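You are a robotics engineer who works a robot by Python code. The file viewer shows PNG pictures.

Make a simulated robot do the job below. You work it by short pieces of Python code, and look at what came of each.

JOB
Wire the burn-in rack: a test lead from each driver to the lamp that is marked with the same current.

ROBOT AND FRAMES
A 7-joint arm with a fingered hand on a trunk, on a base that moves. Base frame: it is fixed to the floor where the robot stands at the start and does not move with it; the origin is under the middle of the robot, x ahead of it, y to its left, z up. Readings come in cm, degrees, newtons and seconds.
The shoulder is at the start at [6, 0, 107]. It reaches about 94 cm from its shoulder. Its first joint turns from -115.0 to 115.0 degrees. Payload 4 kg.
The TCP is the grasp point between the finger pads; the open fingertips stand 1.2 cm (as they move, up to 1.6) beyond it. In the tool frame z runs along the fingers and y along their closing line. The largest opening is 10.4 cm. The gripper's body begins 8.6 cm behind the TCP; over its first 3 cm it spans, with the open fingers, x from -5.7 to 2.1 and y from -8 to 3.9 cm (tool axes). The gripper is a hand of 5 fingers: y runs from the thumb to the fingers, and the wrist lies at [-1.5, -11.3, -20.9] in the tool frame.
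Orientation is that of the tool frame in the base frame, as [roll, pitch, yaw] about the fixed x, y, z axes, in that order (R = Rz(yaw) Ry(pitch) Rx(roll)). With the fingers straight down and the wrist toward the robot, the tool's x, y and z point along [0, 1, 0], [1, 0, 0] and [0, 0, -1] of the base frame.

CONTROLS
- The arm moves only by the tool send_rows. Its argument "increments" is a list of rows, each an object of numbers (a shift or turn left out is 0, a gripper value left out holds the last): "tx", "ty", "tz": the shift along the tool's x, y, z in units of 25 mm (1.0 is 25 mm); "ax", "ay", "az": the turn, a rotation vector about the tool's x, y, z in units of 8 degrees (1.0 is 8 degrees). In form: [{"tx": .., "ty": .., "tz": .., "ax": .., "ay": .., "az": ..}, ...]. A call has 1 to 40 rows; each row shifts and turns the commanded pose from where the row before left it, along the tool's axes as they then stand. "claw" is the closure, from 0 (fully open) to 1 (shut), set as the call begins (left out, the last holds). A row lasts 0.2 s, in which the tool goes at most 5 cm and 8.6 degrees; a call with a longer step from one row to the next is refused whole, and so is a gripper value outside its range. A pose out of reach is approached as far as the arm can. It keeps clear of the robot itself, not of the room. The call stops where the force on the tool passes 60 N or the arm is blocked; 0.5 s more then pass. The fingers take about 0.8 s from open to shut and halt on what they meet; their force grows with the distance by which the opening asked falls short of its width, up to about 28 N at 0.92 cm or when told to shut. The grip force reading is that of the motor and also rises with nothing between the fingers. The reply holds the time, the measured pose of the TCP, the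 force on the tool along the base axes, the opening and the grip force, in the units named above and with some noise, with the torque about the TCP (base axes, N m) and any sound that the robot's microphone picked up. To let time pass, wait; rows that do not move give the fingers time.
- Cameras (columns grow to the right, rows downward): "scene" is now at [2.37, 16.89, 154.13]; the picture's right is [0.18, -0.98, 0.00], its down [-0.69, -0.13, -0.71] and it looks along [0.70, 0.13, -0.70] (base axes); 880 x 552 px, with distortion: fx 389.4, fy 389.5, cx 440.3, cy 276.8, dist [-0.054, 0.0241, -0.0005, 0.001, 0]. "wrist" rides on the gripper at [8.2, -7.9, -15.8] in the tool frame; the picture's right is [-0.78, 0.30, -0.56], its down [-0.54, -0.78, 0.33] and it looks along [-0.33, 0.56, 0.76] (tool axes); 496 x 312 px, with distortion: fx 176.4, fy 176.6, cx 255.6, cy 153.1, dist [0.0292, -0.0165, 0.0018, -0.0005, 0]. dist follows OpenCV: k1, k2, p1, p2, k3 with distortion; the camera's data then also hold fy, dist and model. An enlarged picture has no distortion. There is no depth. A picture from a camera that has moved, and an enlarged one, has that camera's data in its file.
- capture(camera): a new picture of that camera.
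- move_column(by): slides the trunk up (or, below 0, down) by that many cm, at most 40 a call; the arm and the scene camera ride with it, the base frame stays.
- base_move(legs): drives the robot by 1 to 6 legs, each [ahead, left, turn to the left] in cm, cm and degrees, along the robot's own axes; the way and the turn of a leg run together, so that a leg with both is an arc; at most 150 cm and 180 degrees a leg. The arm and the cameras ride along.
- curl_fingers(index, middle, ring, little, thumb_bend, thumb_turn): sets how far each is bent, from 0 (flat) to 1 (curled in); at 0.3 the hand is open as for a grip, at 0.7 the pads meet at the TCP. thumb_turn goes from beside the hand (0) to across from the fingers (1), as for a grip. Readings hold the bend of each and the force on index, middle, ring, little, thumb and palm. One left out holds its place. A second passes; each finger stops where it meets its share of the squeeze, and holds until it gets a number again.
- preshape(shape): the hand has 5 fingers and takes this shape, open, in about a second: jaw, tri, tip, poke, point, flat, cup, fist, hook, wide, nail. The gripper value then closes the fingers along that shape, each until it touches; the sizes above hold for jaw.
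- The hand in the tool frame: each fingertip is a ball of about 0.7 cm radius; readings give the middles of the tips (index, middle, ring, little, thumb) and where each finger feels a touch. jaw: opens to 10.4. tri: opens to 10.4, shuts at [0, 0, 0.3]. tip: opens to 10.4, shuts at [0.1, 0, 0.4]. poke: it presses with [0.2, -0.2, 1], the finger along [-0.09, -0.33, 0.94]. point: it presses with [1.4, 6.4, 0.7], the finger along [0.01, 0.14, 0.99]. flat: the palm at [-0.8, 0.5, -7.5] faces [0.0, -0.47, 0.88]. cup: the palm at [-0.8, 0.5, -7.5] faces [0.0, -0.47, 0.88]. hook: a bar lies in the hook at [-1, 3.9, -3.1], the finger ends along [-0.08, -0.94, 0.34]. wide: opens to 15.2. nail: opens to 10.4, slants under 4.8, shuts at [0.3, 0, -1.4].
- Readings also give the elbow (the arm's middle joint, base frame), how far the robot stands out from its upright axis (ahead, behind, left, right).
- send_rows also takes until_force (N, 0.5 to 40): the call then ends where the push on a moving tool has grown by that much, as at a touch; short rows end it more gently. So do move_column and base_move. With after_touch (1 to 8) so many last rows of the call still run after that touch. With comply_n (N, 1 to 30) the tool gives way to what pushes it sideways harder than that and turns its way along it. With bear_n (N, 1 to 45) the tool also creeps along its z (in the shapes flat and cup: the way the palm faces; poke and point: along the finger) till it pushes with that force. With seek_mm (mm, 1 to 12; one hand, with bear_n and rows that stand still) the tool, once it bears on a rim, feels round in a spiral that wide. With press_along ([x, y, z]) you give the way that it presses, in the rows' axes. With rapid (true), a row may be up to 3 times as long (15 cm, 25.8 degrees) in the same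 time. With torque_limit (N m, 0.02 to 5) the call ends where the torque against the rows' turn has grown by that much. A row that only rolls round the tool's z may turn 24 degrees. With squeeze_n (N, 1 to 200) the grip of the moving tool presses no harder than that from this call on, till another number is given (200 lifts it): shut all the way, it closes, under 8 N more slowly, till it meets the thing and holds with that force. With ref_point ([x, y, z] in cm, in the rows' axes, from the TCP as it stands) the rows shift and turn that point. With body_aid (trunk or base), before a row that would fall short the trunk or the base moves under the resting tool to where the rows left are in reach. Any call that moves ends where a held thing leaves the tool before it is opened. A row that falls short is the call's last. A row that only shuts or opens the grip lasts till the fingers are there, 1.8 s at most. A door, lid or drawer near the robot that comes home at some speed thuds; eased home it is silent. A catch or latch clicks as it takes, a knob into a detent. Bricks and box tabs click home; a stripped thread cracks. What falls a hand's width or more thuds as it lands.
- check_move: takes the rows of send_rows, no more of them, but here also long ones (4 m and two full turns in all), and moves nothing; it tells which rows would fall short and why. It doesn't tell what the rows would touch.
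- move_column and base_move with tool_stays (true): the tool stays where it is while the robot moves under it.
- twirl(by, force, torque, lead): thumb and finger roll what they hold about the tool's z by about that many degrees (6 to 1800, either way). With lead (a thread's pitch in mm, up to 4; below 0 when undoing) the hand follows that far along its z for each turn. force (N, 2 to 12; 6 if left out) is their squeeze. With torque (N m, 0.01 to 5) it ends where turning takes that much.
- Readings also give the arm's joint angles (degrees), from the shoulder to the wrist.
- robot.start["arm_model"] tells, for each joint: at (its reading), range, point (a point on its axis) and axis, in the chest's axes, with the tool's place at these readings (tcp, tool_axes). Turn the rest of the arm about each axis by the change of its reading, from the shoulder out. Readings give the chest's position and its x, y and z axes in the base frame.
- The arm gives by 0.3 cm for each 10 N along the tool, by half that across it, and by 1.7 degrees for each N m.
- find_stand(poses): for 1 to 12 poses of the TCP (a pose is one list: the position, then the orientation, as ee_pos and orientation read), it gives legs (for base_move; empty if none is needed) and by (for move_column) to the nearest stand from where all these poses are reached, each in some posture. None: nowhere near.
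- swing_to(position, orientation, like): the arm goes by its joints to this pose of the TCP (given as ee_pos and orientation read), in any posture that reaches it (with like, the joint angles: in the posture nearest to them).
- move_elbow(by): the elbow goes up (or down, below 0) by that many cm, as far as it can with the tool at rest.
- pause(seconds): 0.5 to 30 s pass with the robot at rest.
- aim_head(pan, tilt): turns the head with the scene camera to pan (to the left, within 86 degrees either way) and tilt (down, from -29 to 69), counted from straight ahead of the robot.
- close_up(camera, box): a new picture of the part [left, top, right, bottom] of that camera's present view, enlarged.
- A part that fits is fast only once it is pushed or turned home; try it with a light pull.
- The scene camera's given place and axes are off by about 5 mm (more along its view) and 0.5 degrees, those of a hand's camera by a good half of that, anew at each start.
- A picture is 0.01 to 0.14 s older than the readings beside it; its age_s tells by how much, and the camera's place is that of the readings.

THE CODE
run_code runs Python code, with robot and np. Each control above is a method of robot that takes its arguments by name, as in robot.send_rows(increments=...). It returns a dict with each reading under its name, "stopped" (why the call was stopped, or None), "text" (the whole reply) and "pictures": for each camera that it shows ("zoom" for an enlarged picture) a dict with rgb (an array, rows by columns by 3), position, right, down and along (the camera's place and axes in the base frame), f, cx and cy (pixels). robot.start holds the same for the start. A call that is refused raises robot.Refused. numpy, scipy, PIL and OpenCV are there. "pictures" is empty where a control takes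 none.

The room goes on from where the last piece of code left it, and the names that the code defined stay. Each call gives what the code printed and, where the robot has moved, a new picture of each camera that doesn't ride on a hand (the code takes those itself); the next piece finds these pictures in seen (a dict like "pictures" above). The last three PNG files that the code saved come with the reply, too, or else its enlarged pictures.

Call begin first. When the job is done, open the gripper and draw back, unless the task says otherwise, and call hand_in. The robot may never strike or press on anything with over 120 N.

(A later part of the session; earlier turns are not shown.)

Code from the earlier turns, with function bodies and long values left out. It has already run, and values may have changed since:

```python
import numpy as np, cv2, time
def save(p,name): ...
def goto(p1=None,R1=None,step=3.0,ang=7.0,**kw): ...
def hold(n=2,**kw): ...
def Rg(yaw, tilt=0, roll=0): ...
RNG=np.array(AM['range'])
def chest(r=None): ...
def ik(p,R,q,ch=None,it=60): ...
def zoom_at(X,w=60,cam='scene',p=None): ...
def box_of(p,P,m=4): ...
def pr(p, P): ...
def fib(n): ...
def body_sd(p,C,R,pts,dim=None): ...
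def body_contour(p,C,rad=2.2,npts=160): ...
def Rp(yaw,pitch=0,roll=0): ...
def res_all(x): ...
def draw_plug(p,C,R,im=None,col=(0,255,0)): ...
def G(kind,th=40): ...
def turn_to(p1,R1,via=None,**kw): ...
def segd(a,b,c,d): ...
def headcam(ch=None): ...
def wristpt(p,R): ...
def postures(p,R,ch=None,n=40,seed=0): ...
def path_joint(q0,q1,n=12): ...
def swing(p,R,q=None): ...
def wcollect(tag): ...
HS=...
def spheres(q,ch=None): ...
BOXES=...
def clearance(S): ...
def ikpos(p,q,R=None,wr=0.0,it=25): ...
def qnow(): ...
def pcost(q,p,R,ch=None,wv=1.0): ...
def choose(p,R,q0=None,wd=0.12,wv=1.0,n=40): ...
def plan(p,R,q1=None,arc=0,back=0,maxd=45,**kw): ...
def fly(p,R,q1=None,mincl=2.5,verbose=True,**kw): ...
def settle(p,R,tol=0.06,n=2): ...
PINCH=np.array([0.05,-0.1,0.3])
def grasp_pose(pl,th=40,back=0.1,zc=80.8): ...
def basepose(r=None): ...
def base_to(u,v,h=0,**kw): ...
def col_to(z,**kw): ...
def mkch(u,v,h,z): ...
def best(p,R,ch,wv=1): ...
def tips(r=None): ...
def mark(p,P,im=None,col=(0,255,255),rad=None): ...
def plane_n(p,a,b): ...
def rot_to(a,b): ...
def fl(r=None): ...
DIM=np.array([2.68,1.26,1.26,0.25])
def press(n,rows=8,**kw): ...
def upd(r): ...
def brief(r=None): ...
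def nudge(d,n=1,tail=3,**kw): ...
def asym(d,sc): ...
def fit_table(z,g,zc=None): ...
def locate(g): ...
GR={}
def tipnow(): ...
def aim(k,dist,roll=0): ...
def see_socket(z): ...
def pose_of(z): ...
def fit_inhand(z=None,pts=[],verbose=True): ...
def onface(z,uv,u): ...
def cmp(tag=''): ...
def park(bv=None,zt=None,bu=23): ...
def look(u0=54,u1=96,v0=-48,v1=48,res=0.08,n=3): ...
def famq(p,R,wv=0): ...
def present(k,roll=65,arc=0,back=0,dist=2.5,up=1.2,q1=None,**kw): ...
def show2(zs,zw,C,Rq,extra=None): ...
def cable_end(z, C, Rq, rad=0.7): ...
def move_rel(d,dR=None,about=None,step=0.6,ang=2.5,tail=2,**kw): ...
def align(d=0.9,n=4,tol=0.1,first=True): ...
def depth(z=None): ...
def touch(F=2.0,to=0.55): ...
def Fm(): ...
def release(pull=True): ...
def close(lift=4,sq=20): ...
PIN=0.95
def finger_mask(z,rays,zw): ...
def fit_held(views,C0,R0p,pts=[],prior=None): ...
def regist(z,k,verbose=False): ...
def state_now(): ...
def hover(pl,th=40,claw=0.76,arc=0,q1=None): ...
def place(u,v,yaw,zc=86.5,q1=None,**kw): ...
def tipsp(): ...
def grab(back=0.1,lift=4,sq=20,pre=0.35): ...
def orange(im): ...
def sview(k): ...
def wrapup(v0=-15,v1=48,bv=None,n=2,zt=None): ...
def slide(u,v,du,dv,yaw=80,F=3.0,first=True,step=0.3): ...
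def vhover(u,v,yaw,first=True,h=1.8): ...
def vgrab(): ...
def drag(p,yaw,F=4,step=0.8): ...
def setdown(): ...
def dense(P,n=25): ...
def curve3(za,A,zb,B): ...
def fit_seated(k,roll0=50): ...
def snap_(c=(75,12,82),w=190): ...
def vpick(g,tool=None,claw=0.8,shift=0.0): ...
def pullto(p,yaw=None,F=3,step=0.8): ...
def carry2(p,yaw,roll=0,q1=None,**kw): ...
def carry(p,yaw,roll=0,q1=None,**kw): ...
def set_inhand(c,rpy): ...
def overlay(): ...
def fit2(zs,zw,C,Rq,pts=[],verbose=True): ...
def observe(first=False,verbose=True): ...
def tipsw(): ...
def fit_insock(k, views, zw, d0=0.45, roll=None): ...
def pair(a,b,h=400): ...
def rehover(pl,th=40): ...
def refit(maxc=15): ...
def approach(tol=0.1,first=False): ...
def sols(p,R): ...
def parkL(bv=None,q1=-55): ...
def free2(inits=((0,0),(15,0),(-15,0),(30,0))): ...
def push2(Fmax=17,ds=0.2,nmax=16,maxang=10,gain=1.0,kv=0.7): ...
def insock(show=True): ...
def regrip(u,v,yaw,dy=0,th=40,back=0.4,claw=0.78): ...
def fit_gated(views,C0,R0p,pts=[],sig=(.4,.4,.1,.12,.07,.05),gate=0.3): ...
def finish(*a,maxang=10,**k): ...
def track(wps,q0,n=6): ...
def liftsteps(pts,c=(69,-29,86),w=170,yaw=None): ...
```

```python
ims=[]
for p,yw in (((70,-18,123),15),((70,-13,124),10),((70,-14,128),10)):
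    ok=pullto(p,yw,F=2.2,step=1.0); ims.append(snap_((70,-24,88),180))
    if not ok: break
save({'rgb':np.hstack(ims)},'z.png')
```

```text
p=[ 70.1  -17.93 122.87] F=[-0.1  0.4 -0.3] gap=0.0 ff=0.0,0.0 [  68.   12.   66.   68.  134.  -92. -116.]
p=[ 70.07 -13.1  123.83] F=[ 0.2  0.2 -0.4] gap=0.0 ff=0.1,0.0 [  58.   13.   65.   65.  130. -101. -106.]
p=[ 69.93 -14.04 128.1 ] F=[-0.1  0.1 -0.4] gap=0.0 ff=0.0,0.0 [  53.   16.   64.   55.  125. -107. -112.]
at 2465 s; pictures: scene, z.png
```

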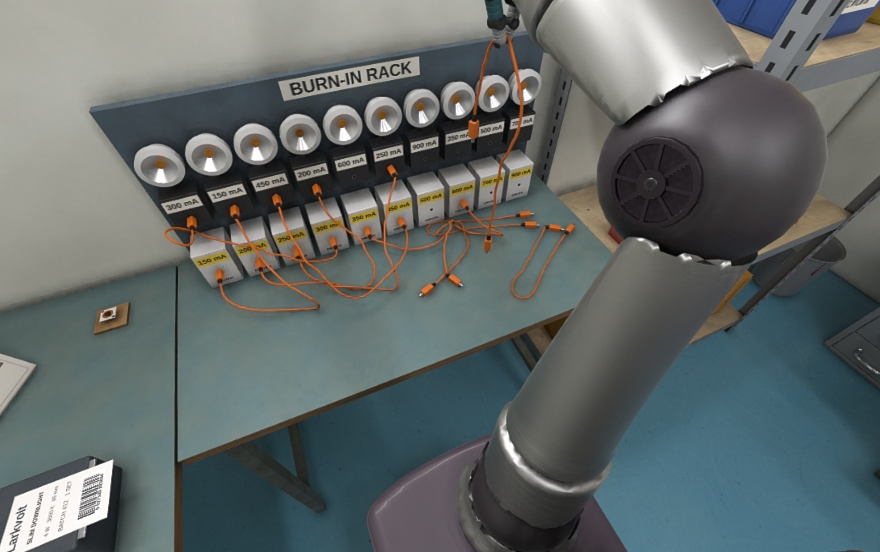

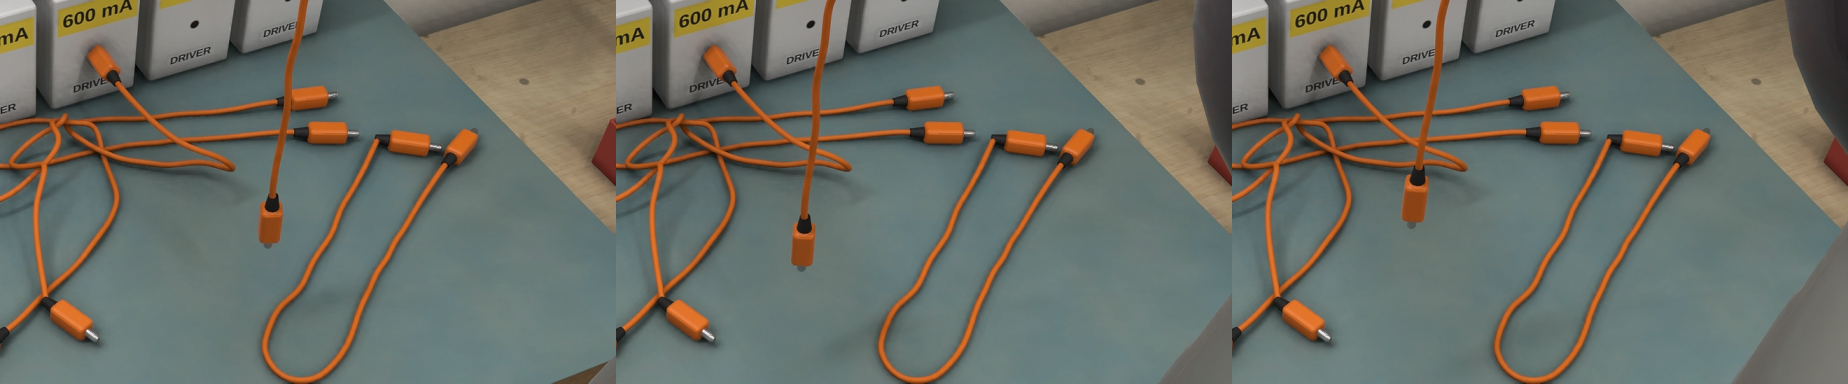

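```python
pullto((67,-5,123),10,F=3,step=1.5); print(base_to(23,14)); upd(robot.aim_head(pan=-3,tilt=52))
pullto((66,30,122),15,F=3,step=1.5); robot.pause(seconds=1.5); ims=[snap_((66,18,86),300)]
pullto((66,29,116),15,F=3); pullto((65,13,101),15,F=3,step=1.2); ims.append(snap_((66,18,86),300))
pullto((65,3,89),15,F=3,step=1.2); pullto((65,-1,82.5),15,F=3); ims.append(snap_((66,18,86),300))
save({'rgb':np.hstack(ims)},'z.png')
```

```text
p=[ 67.3   -5.   122.97] F=[ 0.3  0.4 -0.5] gap=0.0 ff=0.0,0.0 [  58.    3.   66.   73.  139. -102. -101.]
[23.23 13.73  0.05]
p=[ 65.76  29.82 121.96] F=[ 0.2 -0.1 -0.4] gap=0.0 ff=0.0,0.0 [ -53.   14.  -18.   61.  146. -115.  -83.]
p=[ 66.03  29.1  115.79] F=[0.2 0.4 0.2] gap=0.0 ff=0.0,0.0 [ -52.   11.  -17.   74.  147. -106.  -76.]
p=[ 64.87  12.89 101.01] F=[-0.2  0.2 -0.5] gap=0.0 ff=0.1,0.1 [-41.   0. -24. 111. 141. -75. -75.]
p=[65.22  3.34 89.03] F=[0.1 0.  0.4] gap=0.0 ff=0.0,0.0 [-33.  12. -36. 123. 138. -44. -76.]
p=[64.96 -1.07 82.62] F=[-0.2  0.2  0.2] gap=0.0 ff=0.0,0.0 [-26.  24. -38. 126. 134. -27. -72.]
at 2513 s; pictures: scene, z.png
```

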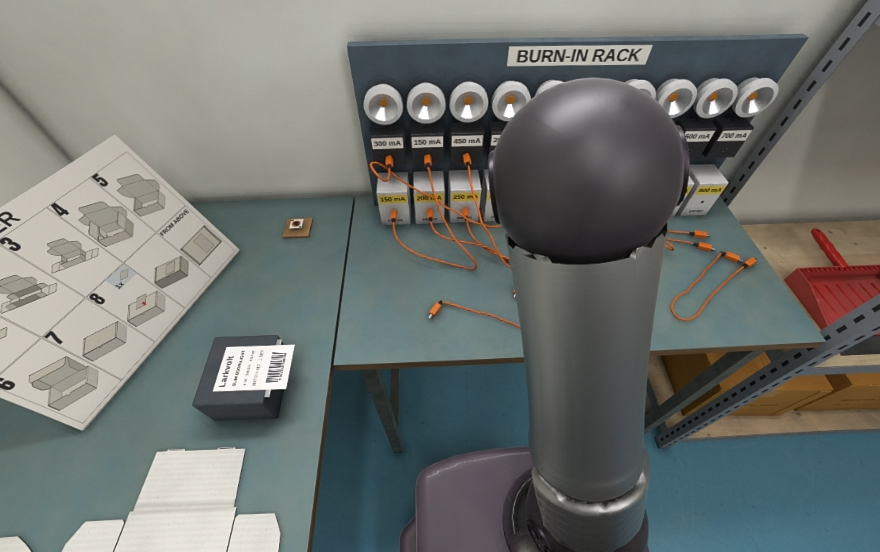

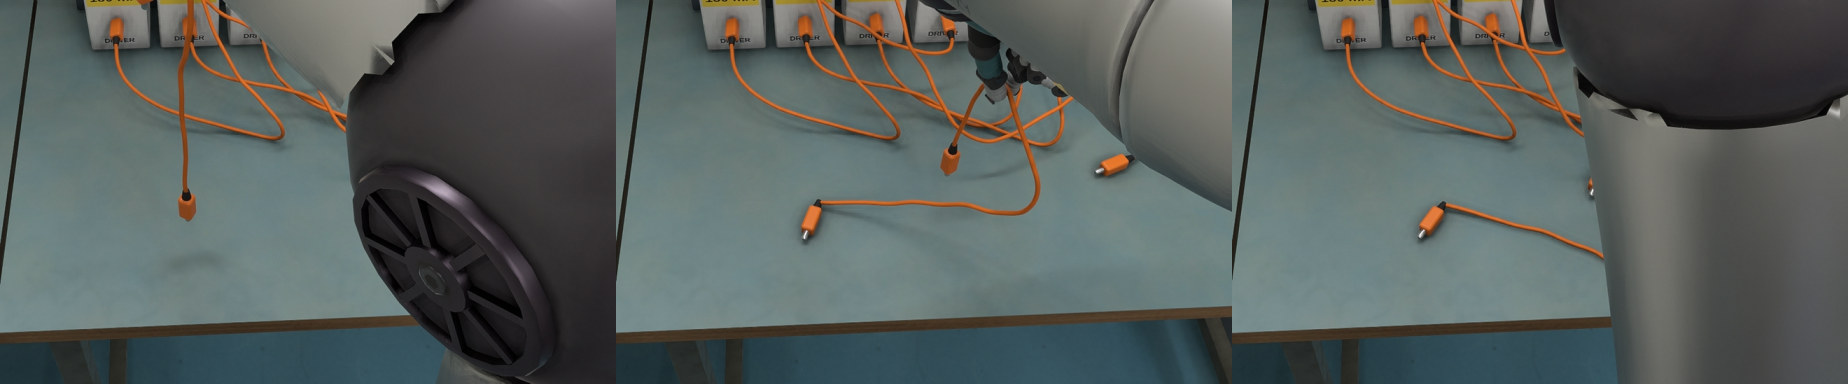

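```python
nudge([0,0,-0.8],n=3,tail=0,until_force=2); hold(5,claw=0.72); nudge([0,0,8],n=8,tail=1); park(6); look(54,96,-47,42,0.08,3)
```

```text
base [22.64  5.72 -0.05]
at 2527 s; pictures: scene, map.png
```

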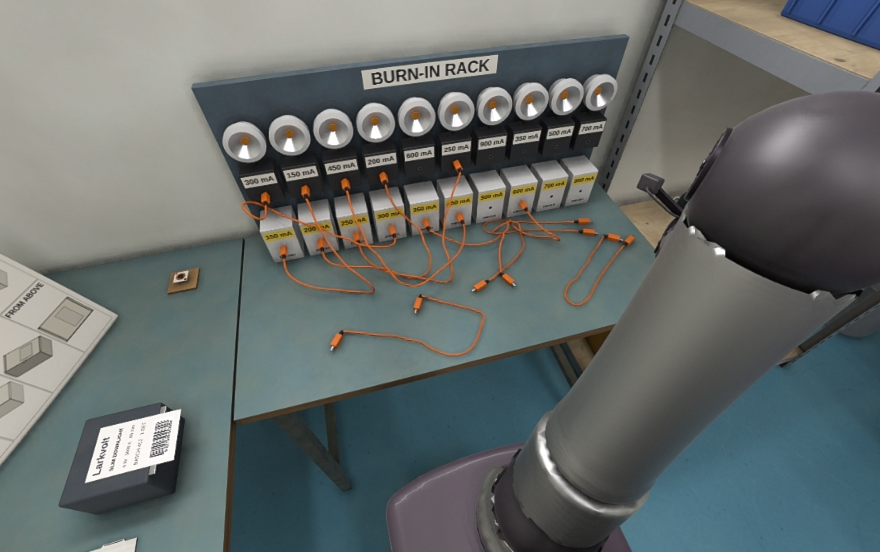

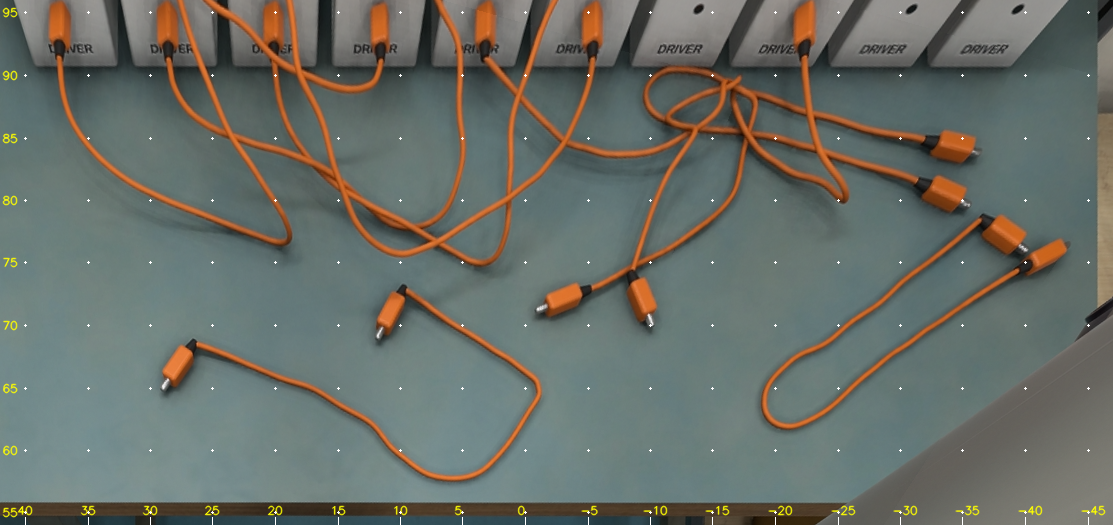

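```python
x=locate((70.8,10.7,155)); gp,gR=grasp_pose(x,0,0,zc=80.85)
S=sols(gp+[0,0,8],gR)
for c,q in S[:8]: print(round(c),np.round(q))
q1=[q for c,q in S if q[5]>0 and abs(q[2])<35][0]; print(np.round(q1))
hold(3,claw=0.79); fly(gp+[0,0,8],gR,q1); vhover(x[0],x[1],x[2],first=False)
z=zoom_at(np.r_[x[:2],80.9],90,'wrist'); xw,qw=fit_table(z,x,80.8); print('wrist',xw,round(qw,2))
if qw>0.45 and np.linalg.norm((xw-x)[:2])<0.7: nudge(np.r_[(xw-x)[:2]/2,0],tail=1)
vgrab(); nudge([0,0,3],n=3,tail=0); pullto((67,8,87),110,F=3,step=1.2)
p=np.array([66,0,88.]); R=Rg(45,0); q,e=ik(p,R,[20,25,30,120,100,-40,-70]); fly(p,R,q,maxd=18)
pullto((66,-12,86),0,F=3,step=1.2); pullto((74.5,-17,83.5),-10,F=3,step=1.2); setdown(); park(-4); look(54,96,-47,30,0.07,3)
```

```text
locate [ 70.92  10.78 151.61] 0.89
0 [  -4.   20.  -15.  111. -125.  -51.   73.]
0 [ 47.  26.  47. 111.  25.  38. -85.]
0 [   9.   19.    1.  111. -131.  -48.   77.]
0 [ 22.  20.  16. 111.  43.  44. -99.]
0 [   1.   20.   -9.  111.   53.   50. -106.]
0 [ 60.  36.  67. 111.  -0.  35. -65.]
0 [ 67.  66.  93. 111. -52.  49. -24.]
0 [ 66.  54.  84. 111. -34.  41. -37.]
[ 22.  20.  16. 111.  43.  44. -99.]
fly 3 clear 7.9 low 87.9 [ 22.  20.  16. 111.  43.  44. -99.]
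wrist [ 70.66  10.54 151.67] 0.68
touch p=[70.96 10.92 81.32] F=[ 0.2 -0.3 -0.2] gap=2.22 ff=0.0,0.0
closed p=[70.96 10.92 81.32] F=[-0.3  0.1  0.1] gap=0.73 ff=19.0,19.0
p=[67.28  8.   86.93] F=[-0.1 -0.5  0.1] gap=0.73 ff=19.0,18.9 [ 22.   9.  17. 130.  60.  15. -81.]
fly 4 clear 5.8 low 85.8 [ 29.   7.  33. 130. 116. -34. -80.]
p=[ 65.96 -12.01  86.1 ] F=[-0.1 -0.  -0.1] gap=0.73 ff=18.8,18.8 [ 29.  21.  22. 117. 121. -54. -59.]
p=[ 74.44 -17.    83.21] F=[ 0.3  0.1 -0.1] gap=0.62 ff=18.7,18.9 [ 28.  38.  19.  94. 123. -63. -58.]
down p=[ 74.45 -17.05  81.16] F=[-0.6 -0.2 -0.5] gap=0.61 ff=18.9,18.8
base [23.03 -3.99 -0.25]
at 2578 s; pictures: scene, map.png
```

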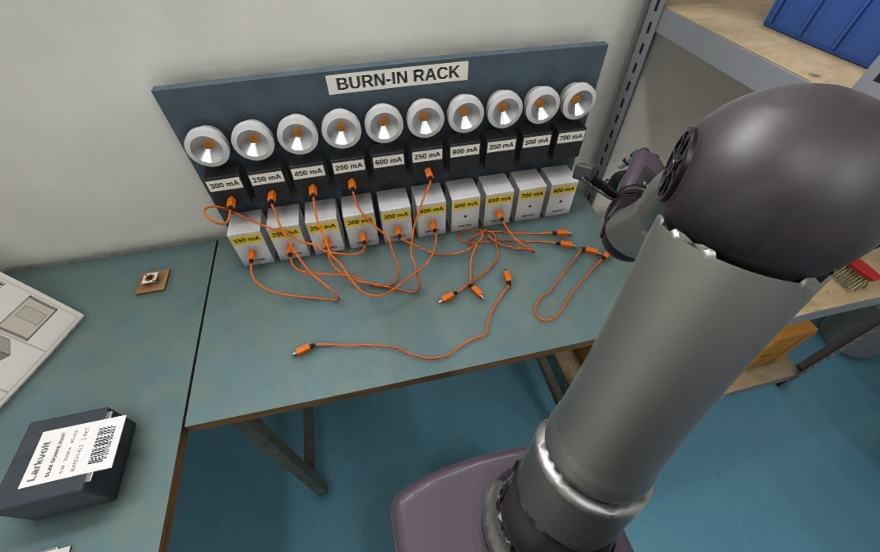

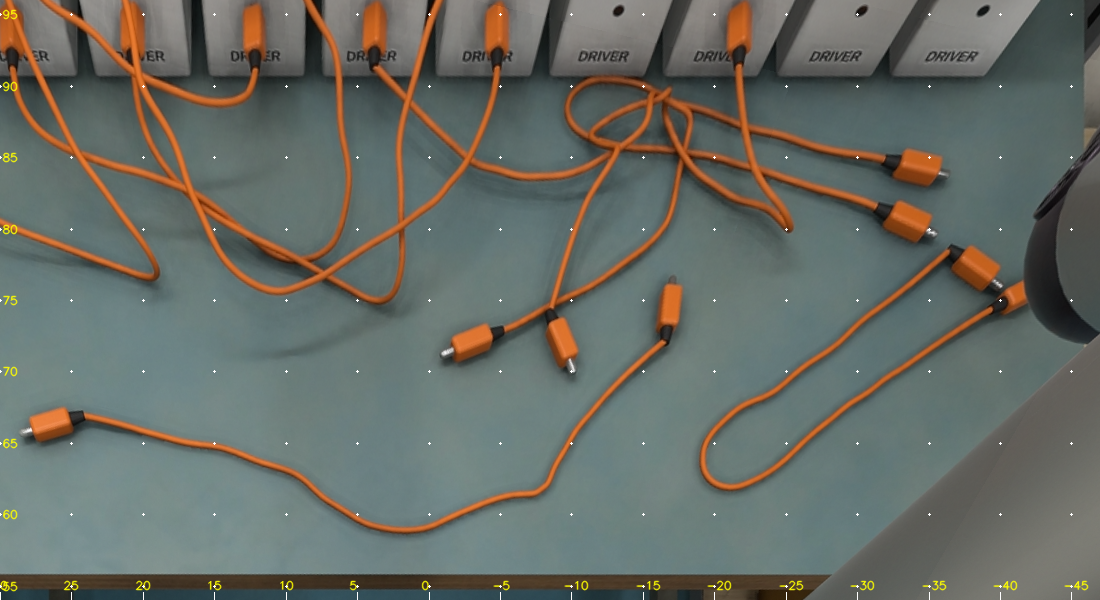

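```python
x=locate((74.6,-16.9,-8)); hover(x,40,claw=0.78); grab(back=0.35); refit()
carry2((72,-24,94),-15,20); carry2((73,-29,97),-15,35); refit(8); carry2((81,-17,92),0,50); refit(8)
upd(robot.aim_head(pan=-18,tilt=50)); save(zoom_at(np.array([78,-12,84.]),240),'z.png')
present(6,57,mincl=2,dist=2.2,up=0.8); print(approach())
```

```text
locate [ 74.35 -16.82  -6.6 ] 0.82
fly 2 clear 8.9 low 88.9 [ 22.  18.  25. 126.  88. -48.   4.]
wrist fit [ 74.38 -16.78  -6.1 ] 0.62 d [0.03 0.03 0.5 ] [ 19.  31.  21. 127.  74. -51.  21.]
touch p=[ 73.65 -16.9   81.22] F=[-0.9 -0.2  2.2] gap=2.18 ff=0.1,2.6
pre p=[ 73.63 -16.91  81.15] F=[-0.1  0.2  3.1] gap=2.09 ff=2.4,2.5 [ 0.29 -1.77 -0.3   0.35  2.   -0.12]
closed p=[ 73.81 -16.78  81.05] F=[ 0.6 -0.   2.8] gap=0.69 ff=21.5,19.1
in hand [ 0.74  0.03 -0.6 ] rpy [-2.  0.  3.] cost 3 mid [ 0.35  0.05 -0.16] lag [-0.03  0.03  0.1 ]
[ 0.34 -0.99 -0.22  0.35  1.09 -0.09]
in hand [ 0.68  0.09 -0.65] rpy [-5. -0.  5.] cost 3 mid [ 0.22  0.01 -0.23] lag [0.05 0.   0.09]
lifted p=[ 73.76 -16.78  85.05] F=[-0.  -0.1  0. ] gap=0.72 ff=9.2,9.2 [ 0.31 -1.12 -0.23  0.12  1.15 -0.22]
in hand [ 0.67  0.1  -0.65] rpy [-6.  0.  5.] cost 3 mid [ 0.22  0.01 -0.23] lag [0.05 0.   0.09]
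fly 3 clear 4.3 low 84.3 [ 40.   8.  21. 121. 125. -26. -30.]
p=[ 71.97 -23.91  94.07] F=[-0.1  0.7 -0.3] gap=0.65 ff=9.2,9.1
fly 3 clear 13.1 low 93.1 [ 92.  22.  69. 111. 140. -33. -53.]
p=[ 73.07 -29.13  96.92] F=[ 1.  -0.   0.2] gap=0.8 ff=8.7,8.6
in hand [ 0.68  0.09 -0.69] rpy [-5. -0.  4.] cost 2 mid [ 0.24  0.05 -0.29] lag [0.1  0.2  0.15]
fly 1 clear 9.1 low 89.7 [ 75.  41.  68. 106. 137. -33. -52.]
p=[ 81.03 -17.03  92.02] F=[-0.3  0.1  0.3] gap=0.78 ff=10.6,10.4
in hand [ 0.7   0.09 -0.58] rpy [-3. -0.  2.] cost 7 mid [ 0.36  0.03 -0.12] lag [ 0.02  0.05 -0.04]
fly 1 clear 3.2 low 83.2 [ 65.  59.  69. 100. 117. -36. -34.]
p=[ 85.82 -12.54  85.58] F=[ 0.1 -1.4 -0.3] gap=0.77 ff=8.9,8.9
hand [ 0.72  0.11 -0.6 ] [-3. -1.  2.] cost 28 [0.48, 0.62, -0.009] | tip-soc [-2.23 -0.12  0.94] axis [ 1.   -0.02  0.01]
hand [ 0.71  0.11 -0.59] [-4. -1.  3.] cost 24 [0.57, 0.7, -0.009] | tip-soc [-0.86  0.1  -0.04] axis [ 1.   -0.01  0.03]
touch depth 0.08 stopped p=[ 88.28 -12.42  84.69] F=[-0.5 -0.3 -0.4] gap=0.61 ff=8.6,8.4
True
at 2611 s; pictures: scene, g.png, z.png, w.png
```

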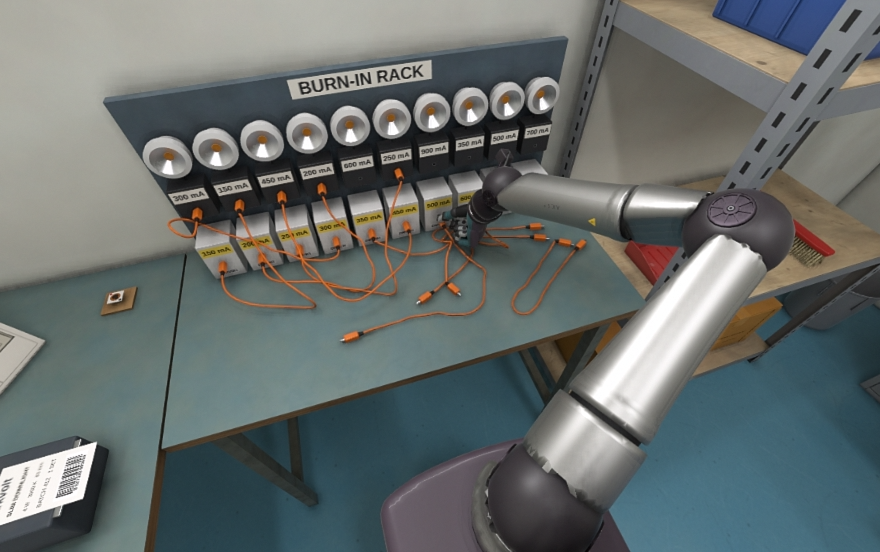

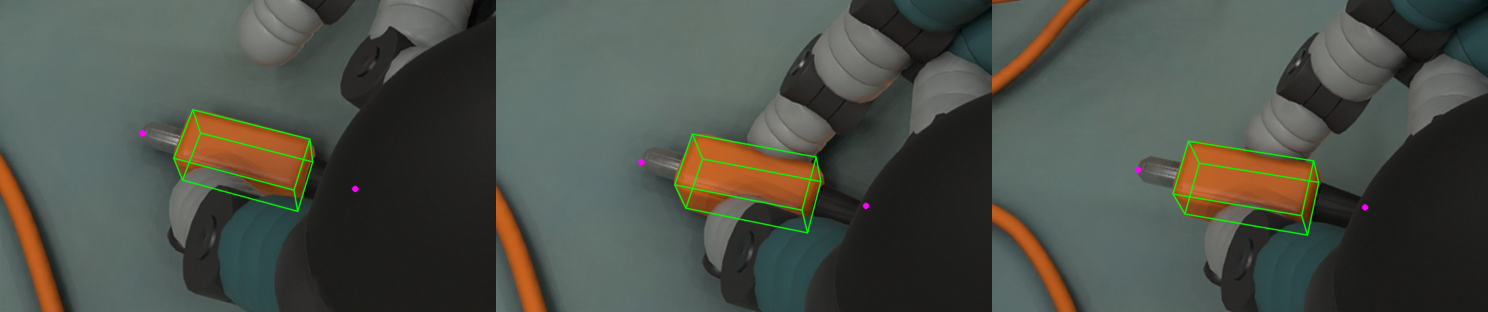

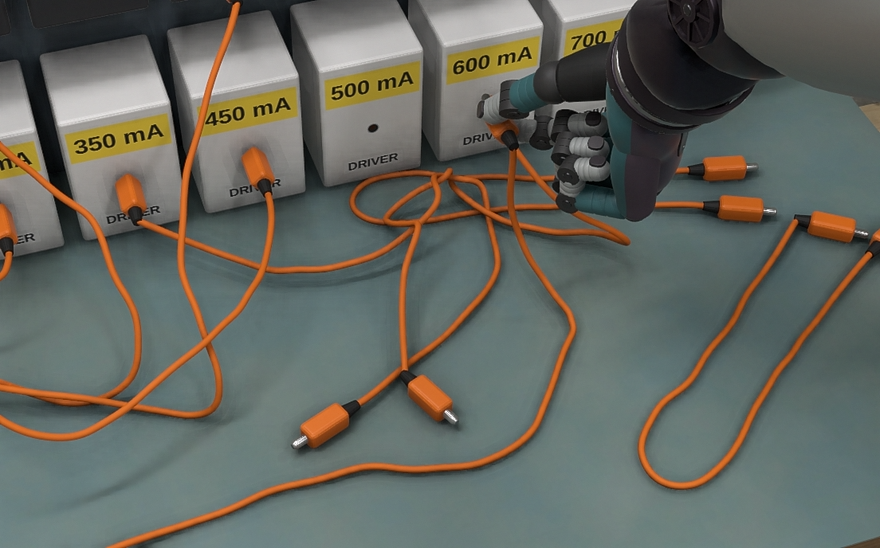

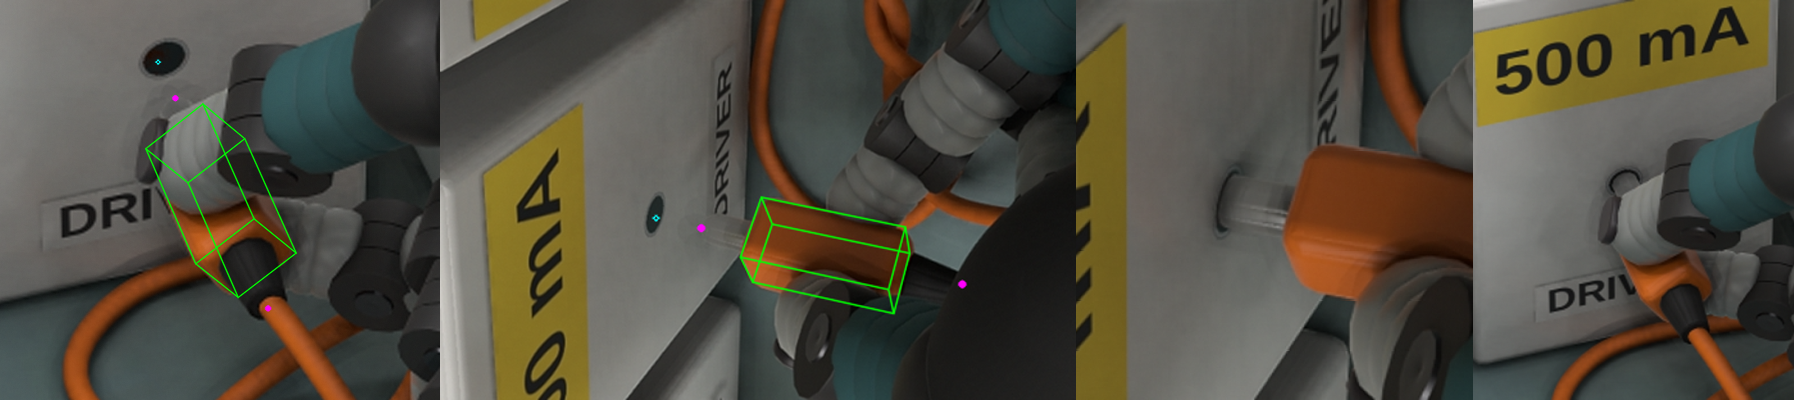

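```python
print(finish(-48,15,-10,n=3,maxang=10))
```

```text
s 0.2 th 0 lat 0.00 0.00 | depth 0.33 tilt b 5 n -4 cost 28 | tips [-2.2 -2.3] F [-1.8 -0.4 -0.1] 
s 0.2 th -1 lat 0.14 -0.06 | depth 0.12 tilt b 3 n -2 cost 29 | tips [-2.3 -2.6] F [-1.3 -1.2 -1.7] 
s 0.4 th -1 lat 0.21 -0.06 | depth 0.34 tilt b 14 n -1 cost 37 | tips [-2.2 -2.5] F [-2.8 -1.3 -1.9] 
s 0.4 th -1 lat 0.37 -0.06 | depth 0.35 tilt b 15 n 1 cost 31 | tips [-2.1 -2.5] F [-2.8 -2.3 -3.3] 
s 0.4 th 3 lat 0.53 -0.06 | depth 0.28 tilt b -3 n -1 cost 28 | tips [-2.1 -2.4] F [-2.4 -2.1 -3.1] 
s 0.6 th 4 lat 0.45 -0.06 | depth 0.38 tilt b 5 n 1 cost 31 | tips [-2.1 -2.3] F [-5.2 -2.1 -2. ] 
s 0.6 th 4 lat 0.59 -0.06 | depth 0.40 tilt b 5 n 1 cost 32 | tips [-2.1 -2.3] F [-4.8 -2.  -1.7] 
s 0.6 th 4 lat 0.70 -0.06 | depth 0.32 tilt b 8 n 1 cost 30 | tips [-2.  -2.2] F [-3.3 -2.4 -2.9] 
s 0.6 th 4 lat 0.70 -0.05 | depth 0.32 tilt b 8 n 1 cost 31 | tips [-2.  -2.2] F [-3.5 -2.9 -3.2] 
s 0.8 th 4 lat 0.70 -0.04 | depth 0.52 tilt b -3 n -1 cost 18 | tips [-1.9 -2.2] F [-7.2 -3.1 -2.4] 
s 1.0 th 6 lat 0.62 -0.04 | depth 0.56 tilt b -4 n -2 cost 21 | tips [-1.8 -2. ] F [-9.1 -3.5 -2.1] 
s 1.2 th 6 lat 0.52 -0.04 | depth 0.55 tilt b -2 n -2 cost 22 | tips [-1.8 -2. ] F [-11.4  -2.8  -1.1] 
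HEARD 2623.9 snap
s 1.4 th 9 lat 0.46 -0.04 | depth 0.88 tilt b -2 n -0 cost 13 | tips [-1.4 -1.6] F [-8.3 -2.2 -0.4] SNAP
extra depth 0.99 yaw -1 pitch -0 roll -4 cost 31 F [-11.4  -2.1  -0.6]
pull p=[ 89.18 -12.34  85.08] F=[ 1.5 -1.2 -1.9] gap=0.37 ff=21.9,20.1 depth 0.98
p=[ 85.79 -14.16  90.55] F=[-0.4 -0.3  0.3] gap=2.5 ff=0.0,0.0
base [ 23.67 -10.     0.25]
True
at 2641 s; pictures: scene, p.png, map.png
```

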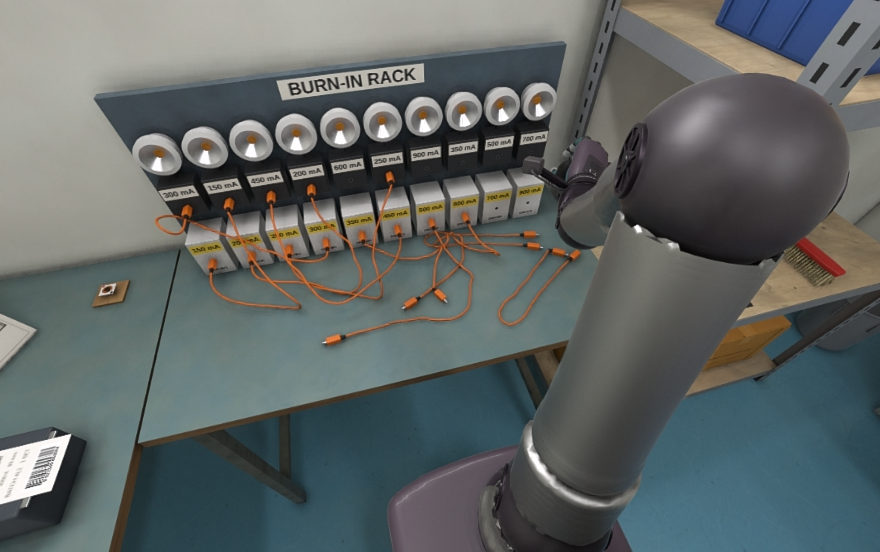

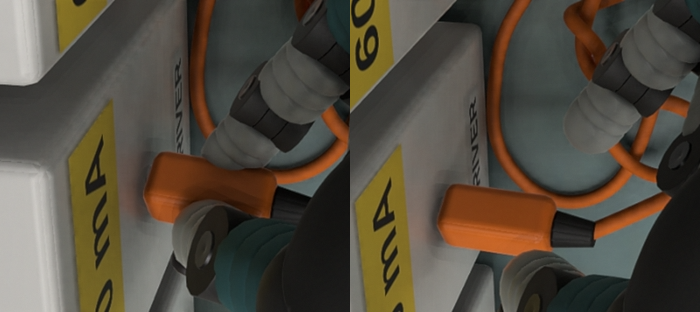

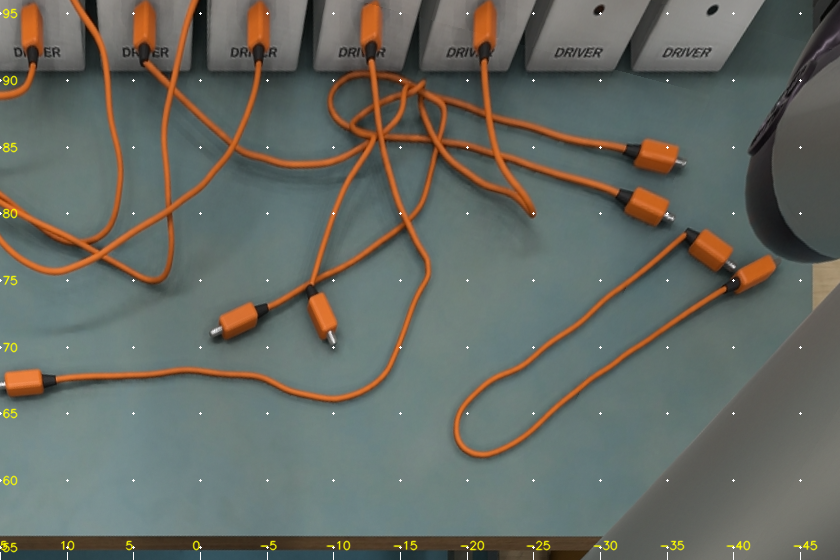

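```python
x=locate((84.3,-34.2,-103)); ty=x[2]+180; gp,gR=grasp_pose((x[0],x[1],ty),0,0,zc=80.85)
S=sols(gp,gR)
for c,q in S[:8]: print(round(c),np.round(q), round(clearance(spheres(q))[1:].min(),1))
gp2,gR2=grasp_pose((83.2,-38.5,135),0,0,zc=80.85)
for c,q in sols(gp2,gR2)[:4]: print('end',round(c),np.round(q), np.round(clearance(spheres(q)),1))
gp3,gR3=grasp_pose((83.2,-38.5,-45),37,0.3,zc=80.95)
for c,q in sols(gp3,gR3)[:3]: print('tilt',round(c),np.round(q), np.round(clearance(spheres(q)),1))
```

```text
locate [  84.2   -34.18 -103.47] 0.94
48 [ 13.  43. -22.  90.  66.  23. -67.] 2.6
49 [  13.   43.  -21.   90. -114.  -23.  113.] 2.6
62 [ 56.  49.  41.  90. -57.  19.  28.] 2.6
65 [ 70.  66.  69.  90. -89.  39.  40.] 2.6
72 [ 23.  42.  -7.  90.  49.  17. -56.] 2.6
75 [  62.   54.   52.   90.  108.  -26. -144.] 2.6
80 [ 49.  45.  30.  90. -37.  15.  14.] 2.6
82 [  72.   73.   77.   90.   85.  -46. -140.] 2.6
end 130 [  27.   59.  -24.   61. -118.  -72.   70.] [-0.2  2.8  2.8  3.5  1.8  4.5  3.3  1.7 -0.7 -4.   7.7  5.5  1.3  5.5  9.7 13.9 18.1 23.9 24.5 21.6]
end 136 [  31.   57.  -15.   61.   55.   69. -108.] [-0.2  2.8  2.8  3.5  1.8  4.5  3.3  1.7 -0.7 -4.   7.7  5.5  0.9  4.8  8.6 12.5 16.3 24.3 25.2 20.4]
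end 149 [  42.   57.    6.   61.   36.   63. -101.] [-0.2  2.8  2.8  3.5  1.8  4.5  3.3  1.7 -0.7 -4.   7.7  5.5  0.1  3.   6.   9.  12.3 25.1 24.3 17.7]
end 168 [ 57.  62.  39.  61.   4.  58. -85.] [-0.2  2.8  2.8  3.5  1.8  4.5  3.3  1.7 -0.7 -4.   7.7  5.5 -1.2  0.4  2.1  4.1  8.2 25.4 22.6 14.9]
tilt 0 [ 23.  53.  18.  82. 106. -69.  -1.] [-0.1  2.3  2.3  3.1  1.8  2.5  3.7  6.4  6.6  6.8  4.6  8.3 13.2 17.7 22.  21.3 20.6 24.8 26.3 23.7]
tilt 0 [ 11.  51.  -1.  82. 119. -60.  -5.] [-0.1  2.3  2.3  3.1  1.8  2.5  3.7  6.4  6.6  6.8  4.6  8.3 12.9 17.3 21.6 26.  26.5 24.8 26.4 28.2]
tilt 0 [ 35.  58.  38.  82.  93. -81.   1.] [-0.1  2.3  2.3  3.1  1.8  2.5  3.7  6.4  6.6  6.8  4.6  8.3 13.5 18.3 18.3 16.3 14.4 24.4 25.  19. ]
at 2641 s; pictures: 3510_zoom.png
```

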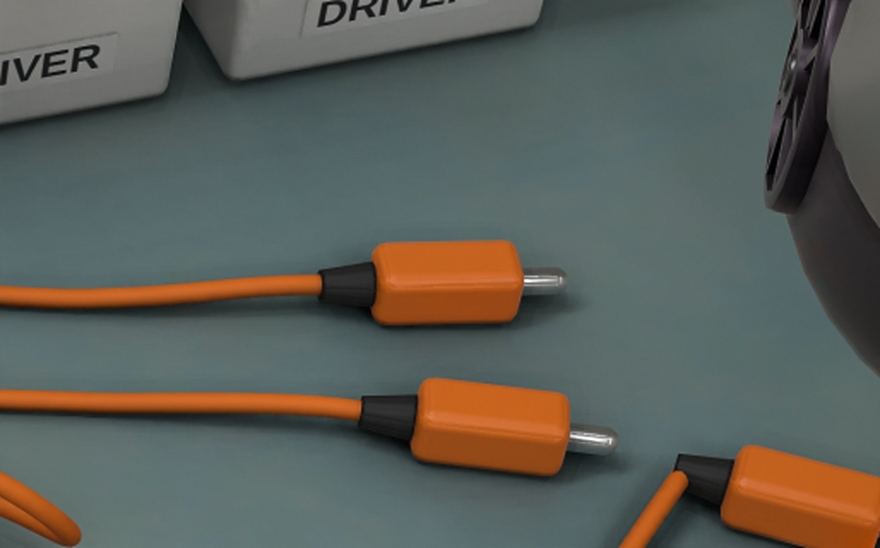

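```python
import inspect
brief()
look(55,100,-50,5,16,1) if False else None
```

```text
at 2641 s; pictures: none, as the robot has not moved
```

```python
print(BOXES, PINCH, DIM, PIN, basepose(), chest()[0])
look(55,98,-50,20,0.05,3);
```

```text
[[  56.   -46.     0.   110.    46.3   80. ]
 [  91.1  -40.    80.   110.    40.    89.9]
 [  94.   -42.    80.   110.    42.   113. ]
 [  97.5  -43.    80.   110.    43.   122. ]
 [ -60.    46.3    0.   110.   130.    80. ]
 [  40.    50.    80.    64.    72.    88. ]
 [  30.    72.    80.   110.   130.   115. ]
 [  55.  -150.     0.   110.   -49.   220. ]
 [ 101.  -150.     0.   130.   150.   250. ]] [ 0.05 -0.1   0.3 ] [2.68 1.26 1.26 0.25] 0.95 [ 23.67 -10.04   0.25] [ 23.45 -10.01  99.22]
at 2642 s; pictures: scene, map.png
```

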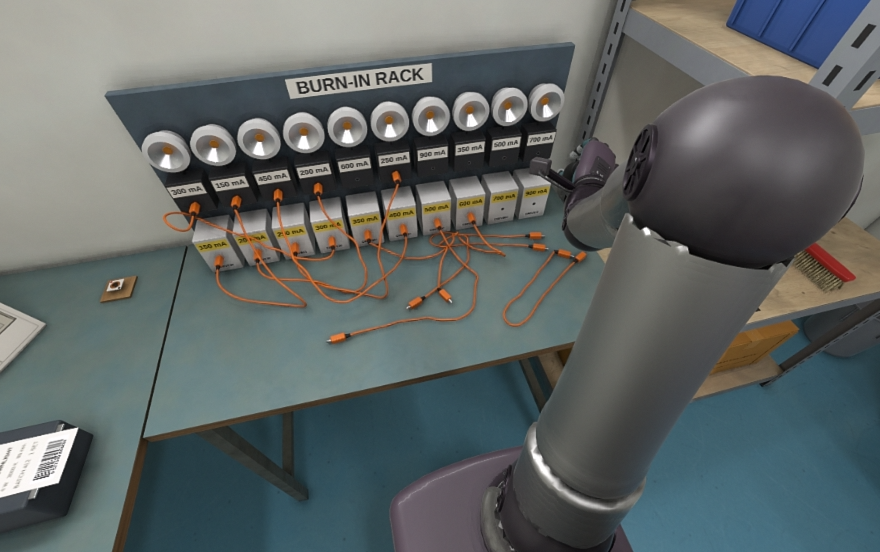

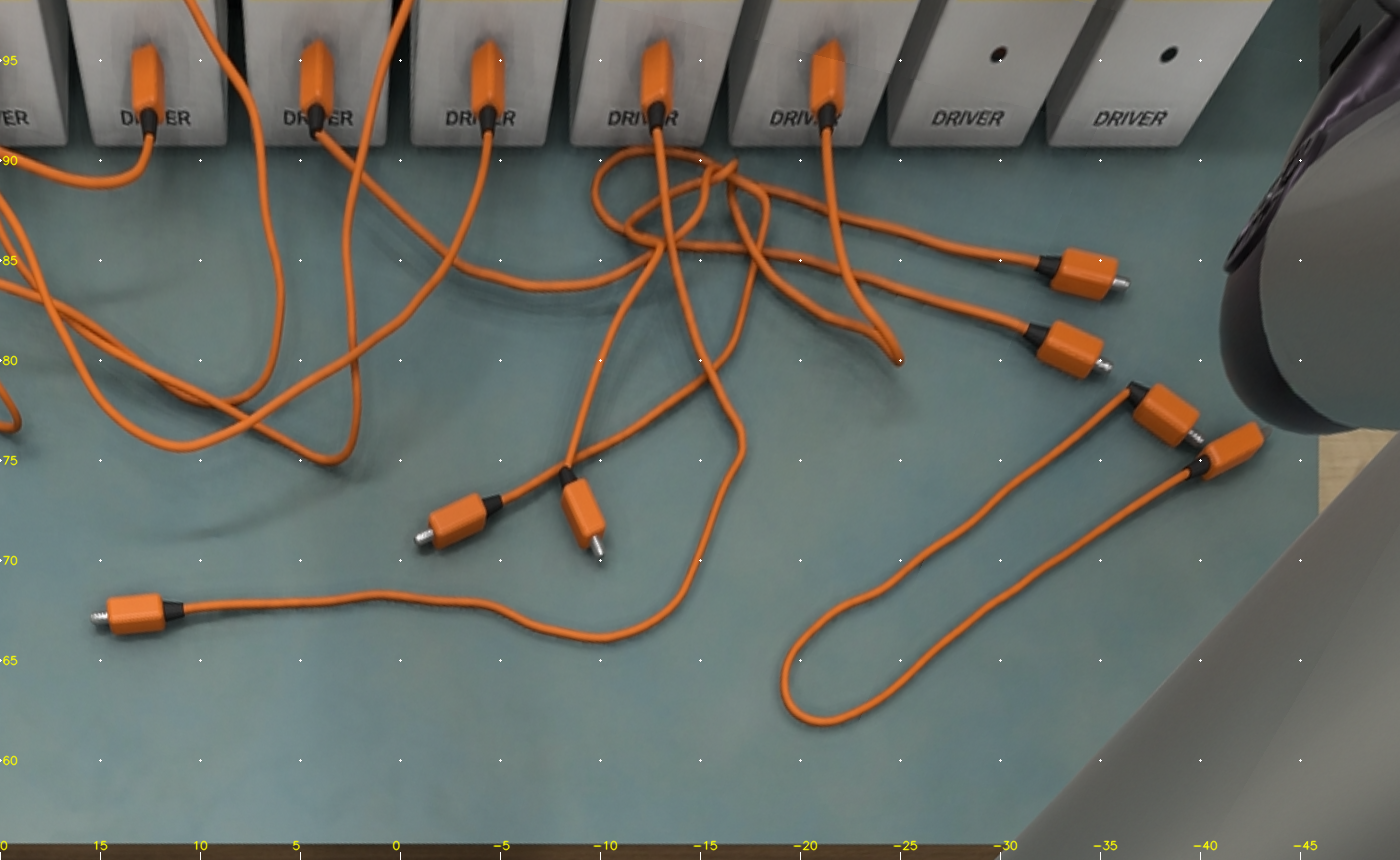

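```python
print(RNG)
x=locate((72.3,-9.2,200))
def feas(u,v,yaw,th,zc=80.9,n=2):
    gp,gR=grasp_pose((u,v,yaw),th,0.1,zc=zc); s=sols(gp,gR)
    return [(round(c),np.round(q).astype(int).tolist(),round(clearance(spheres(q))[3:].min(),1)) for c,q in s[:n]]
for yaw,th in [(200,40),(200,30),(200,0),(150,0),(110,0),(90,0),(20,0),(-70,0),(-90,0),(90,40),(110,40),(130,40)]:
    print(yaw,th,feas(x[0],x[1],yaw,th))
print(HS)
```

```text
[[-112.  112.]
 [ -18.  155.]
 [-147.  147.]
 [   2.  152.]
 [-164.  164.]
 [-115.  115.]
 [-172.  172.]]
locate [ 72.27  -9.13 204.57] 0.9
200 40 [(160, [17, 66, 26, 59, 3, 104, -92], np.float64(-1.6)), (165, [28, 75, 54, 59, -18, 106, -78], np.float64(-1.6))]
200 30 [(82, [21, 61, 29, 67, 2, 94, -97], np.float64(1.1)), (83, [28, 65, 45, 67, -9, 95, -89], np.float64(1.1))]
200 0 [(0, [39, 49, 41, 91, 4, 65, -116], np.float64(4.7)), (0, [26, 43, 22, 91, 19, 68, -128], np.float64(4.7))]
150 0 [(0, [3, 31, -14, 110, -116, -49, 57], np.float64(4.7)), (0, [26, 31, 15, 110, -132, -39, 67], np.float64(4.7))]
110 0 [(14, [68, 62, 80, 123, 81, -37, -133], np.float64(4.7)), (38, [70, 74, 87, 123, -103, 49, 44], np.float64(4.7))]
90 0 [(24, [62, 56, 77, 126, 71, -46, -100], np.float64(4.7)), (30, [63, 59, 79, 126, -110, 49, 79], np.float64(4.7))]
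20 0 [(0, [-10, 30, 7, 112, 124, -52, -52], np.float64(4.7)), (0, [4, 32, 24, 112, 116, -58, -48], np.float64(4.7))]
-70 0 [(76, [26, 61, 57, 81, 138, -102, 17], np.float64(4.7)), (84, [28, 64, 61, 81, -45, 104, -161], np.float64(4.7))]
-90 0 [(60, [28, 60, 53, 78, -31, 98, -151], np.float64(4.7)), (78, [32, 67, 64, 78, 141, -102, 35], np.float64(4.7))]
90 40 [(2, [15, 35, -10, 120, 97, 51, -93], np.float64(1.4)), (2, [30, 35, 7, 120, 93, 42, -94], np.float64(1.4))]
110 40 [(0, [15, 41, -12, 108, -103, -62, 92], np.float64(1.4)), (0, [31, 41, 8, 108, -113, -52, 95], np.float64(1.4))]
130 40 [(0, [11, 47, -16, 95, -115, -76, 91], np.float64(1.4)), (0, [48, 53, 36, 95, 29, 55, -67], np.float64(1.4))]
[[  0.    0.    0.3   1. ]
 [  0.    2.5  -3.    1.3]
 [  0.   -3.   -3.    1.3]
 [ -1.    3.   -5.    1.5]
 [ -3.8   2.5  -5.5   1.5]
 [ -3.6  -0.5  -6.    1.3]
 [ -1.7  -1.   -9.5   4. ]
 [ -1.5  -5.  -13.    4.2]
 [ -1.5  -8.  -16.5   4.5]
 [ -1.5 -11.3 -20.9   5.5]
 [  8.6  -8.6 -16.8   2.8]
 [  4.   -9.  -17.    1.5]]
at 2642 s; pictures: 3518_zoom.png
```

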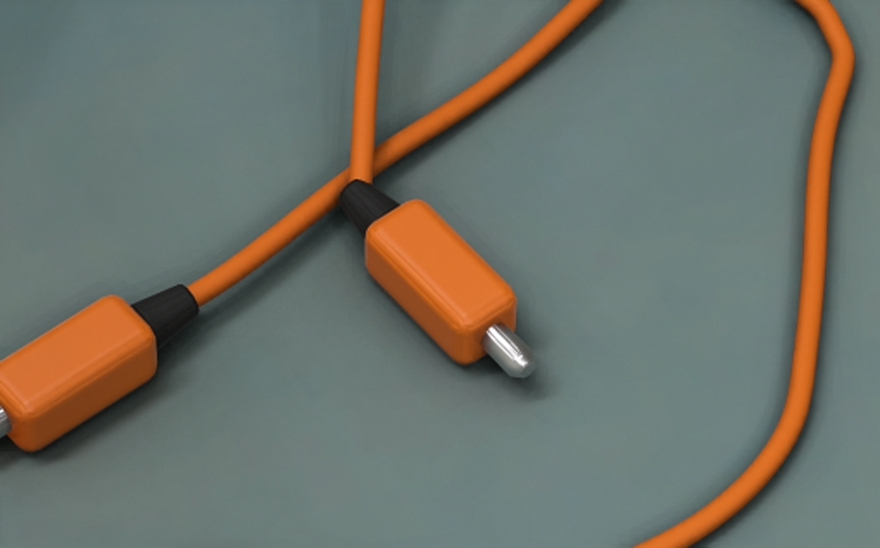

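```python
def simpath(q,P):
    for p,R in P:
        q,e=ik(p,R,q); print(np.round(q).astype(int),'e%.3f'%e,'cl %.1f'%clearance(spheres(q))[3:].min())
    return q
P=[grasp_pose((72.27+5*t,-9.13+5.6*t,204.6-115*t),0,0,zc=83) for t in np.linspace(0,1,9)]
simpath([39,49,41,91,4,65,-116],P); print()
simpath([10,43,0,91,-150,-68,50],P); print()
for yaw in (70,90,110):
    gp,gR=grasp_pose((77.3,-3.5,yaw),40,0.1,zc=90); print(yaw,np.round(famq(gp,gR)),[ (round(c),np.round(q).astype(int).tolist()) for c,q in sols(gp,gR)[:5]])
print(np.round(qnow()))
```

```text
[  39   48   42   89    3   70 -118] e0.000 cl 6.8
[  40   45   42   93    8   61 -110] e0.000 cl 6.8
[  41   42   41   98   14   51 -103] e0.000 cl 6.8
[ 42  39  40 103  19  41 -95] e0.000 cl 6.8
[ 40  35  39 107  25  30 -87] e0.000 cl 6.8
[ 36  32  37 112  29  20 -77] e0.000 cl 6.8
[ 27  28  30 115  33  10 -64] e0.000 cl 6.8
[  8  25  12 116  37   4 -48] e0.000 cl 6.8
[-25  26 -21 116  42   4 -31] e0.000 cl 6.8

[  12   40    3   89 -151  -76   43] e0.000 cl 6.8
[  13   38    2   93 -144  -69   50] e0.000 cl 6.8
[  12   35    1   98 -138  -61   57] e0.000 cl 6.8
[  11   32    0  103 -131  -52   64] e0.000 cl 6.8
[  10   29    0  107 -124  -42   71] e0.000 cl 6.8
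[   7   27    0  112 -117  -31   78] e0.000 cl 6.8
[   2   25    0  115 -112  -19   87] e0.000 cl 6.8
[  -6   24   -4  116 -110   -9  102] e0.000 cl 6.8
[ -33   28  -30  116 -113   -8  127] e0.000 cl 6.8

70 [ -8.  18. -16. 124. -66. -27. 104.] [(19, [70, 66, 89, 124, 67, -36, -69]), (28, [70, 69, 91, 124, -113, 39, 109]), (55, [1, 18, -7, 124, 115, 25, -78]), (67, [69, 51, 80, 124, 64, -22, -56]), (72, [16, 18, 10, 124, -63, -21, 97])]
90 [ 25.  24.  14. 114. -99. -35. 113.] [(0, [8, 24, -6, 114, -94, -42, 112]), (0, [6, 24, -8, 114, 87, 42, -68]), (3, [26, 25, 15, 114, 80, 34, -67]), (23, [37, 27, 29, 114, -105, -29, 115]), (38, [44, 29, 37, 114, 70, 26, -62])]
110 [  34.   34.   25.  101. -125.  -47.  120.] [(0, [5, 32, -13, 101, -107, -61, 111]), (0, [46, 38, 41, 101, 43, 40, -52]), (0, [25, 32, 12, 101, -118, -51, 116]), (0, [25, 32, 13, 101, 62, 51, -64]), (0, [9, 32, -7, 101, 71, 59, -68])]
[ 34.  18.   5. 118.   0. -38.  30.]
at 2642 s; pictures: none, as the robot has not moved
```

```python
X2=x.copy()
hold(3,claw=0.8)
gp,gR=grasp_pose(X2,0,0,zc=80.85); GR.update(th=0,pl=X2)
fly(gp+[0,0,11],gR,[20,40,12,91,-150,-68,50])
goto(gp+[0,0,1.8],gR,step=1.2); hold(1); print(brief())
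z=zoom_at(np.r_[X2[:2],80.9],90,'wrist'); xw,qw=fit_table(z,X2,80.8); print('wrist',xw,round(qw,2))
save({'rgb':draw_plug(z,np.r_[xw[:2],80.8],Rp(xw[2]))},'w.png')
```

```text
fly 4 clear 8.2 low 90.8 [  19.   32.   13.   85. -156.  -85.   52.]
p=[72.23 -8.7  83.02] F=[ 0.1 -0.1  0.4] gap=2.09 ff=0.0,0.0
wrist [ 72.42  -9.54 203.23] 0.65
at 2651 s; pictures: scene, w.png
```

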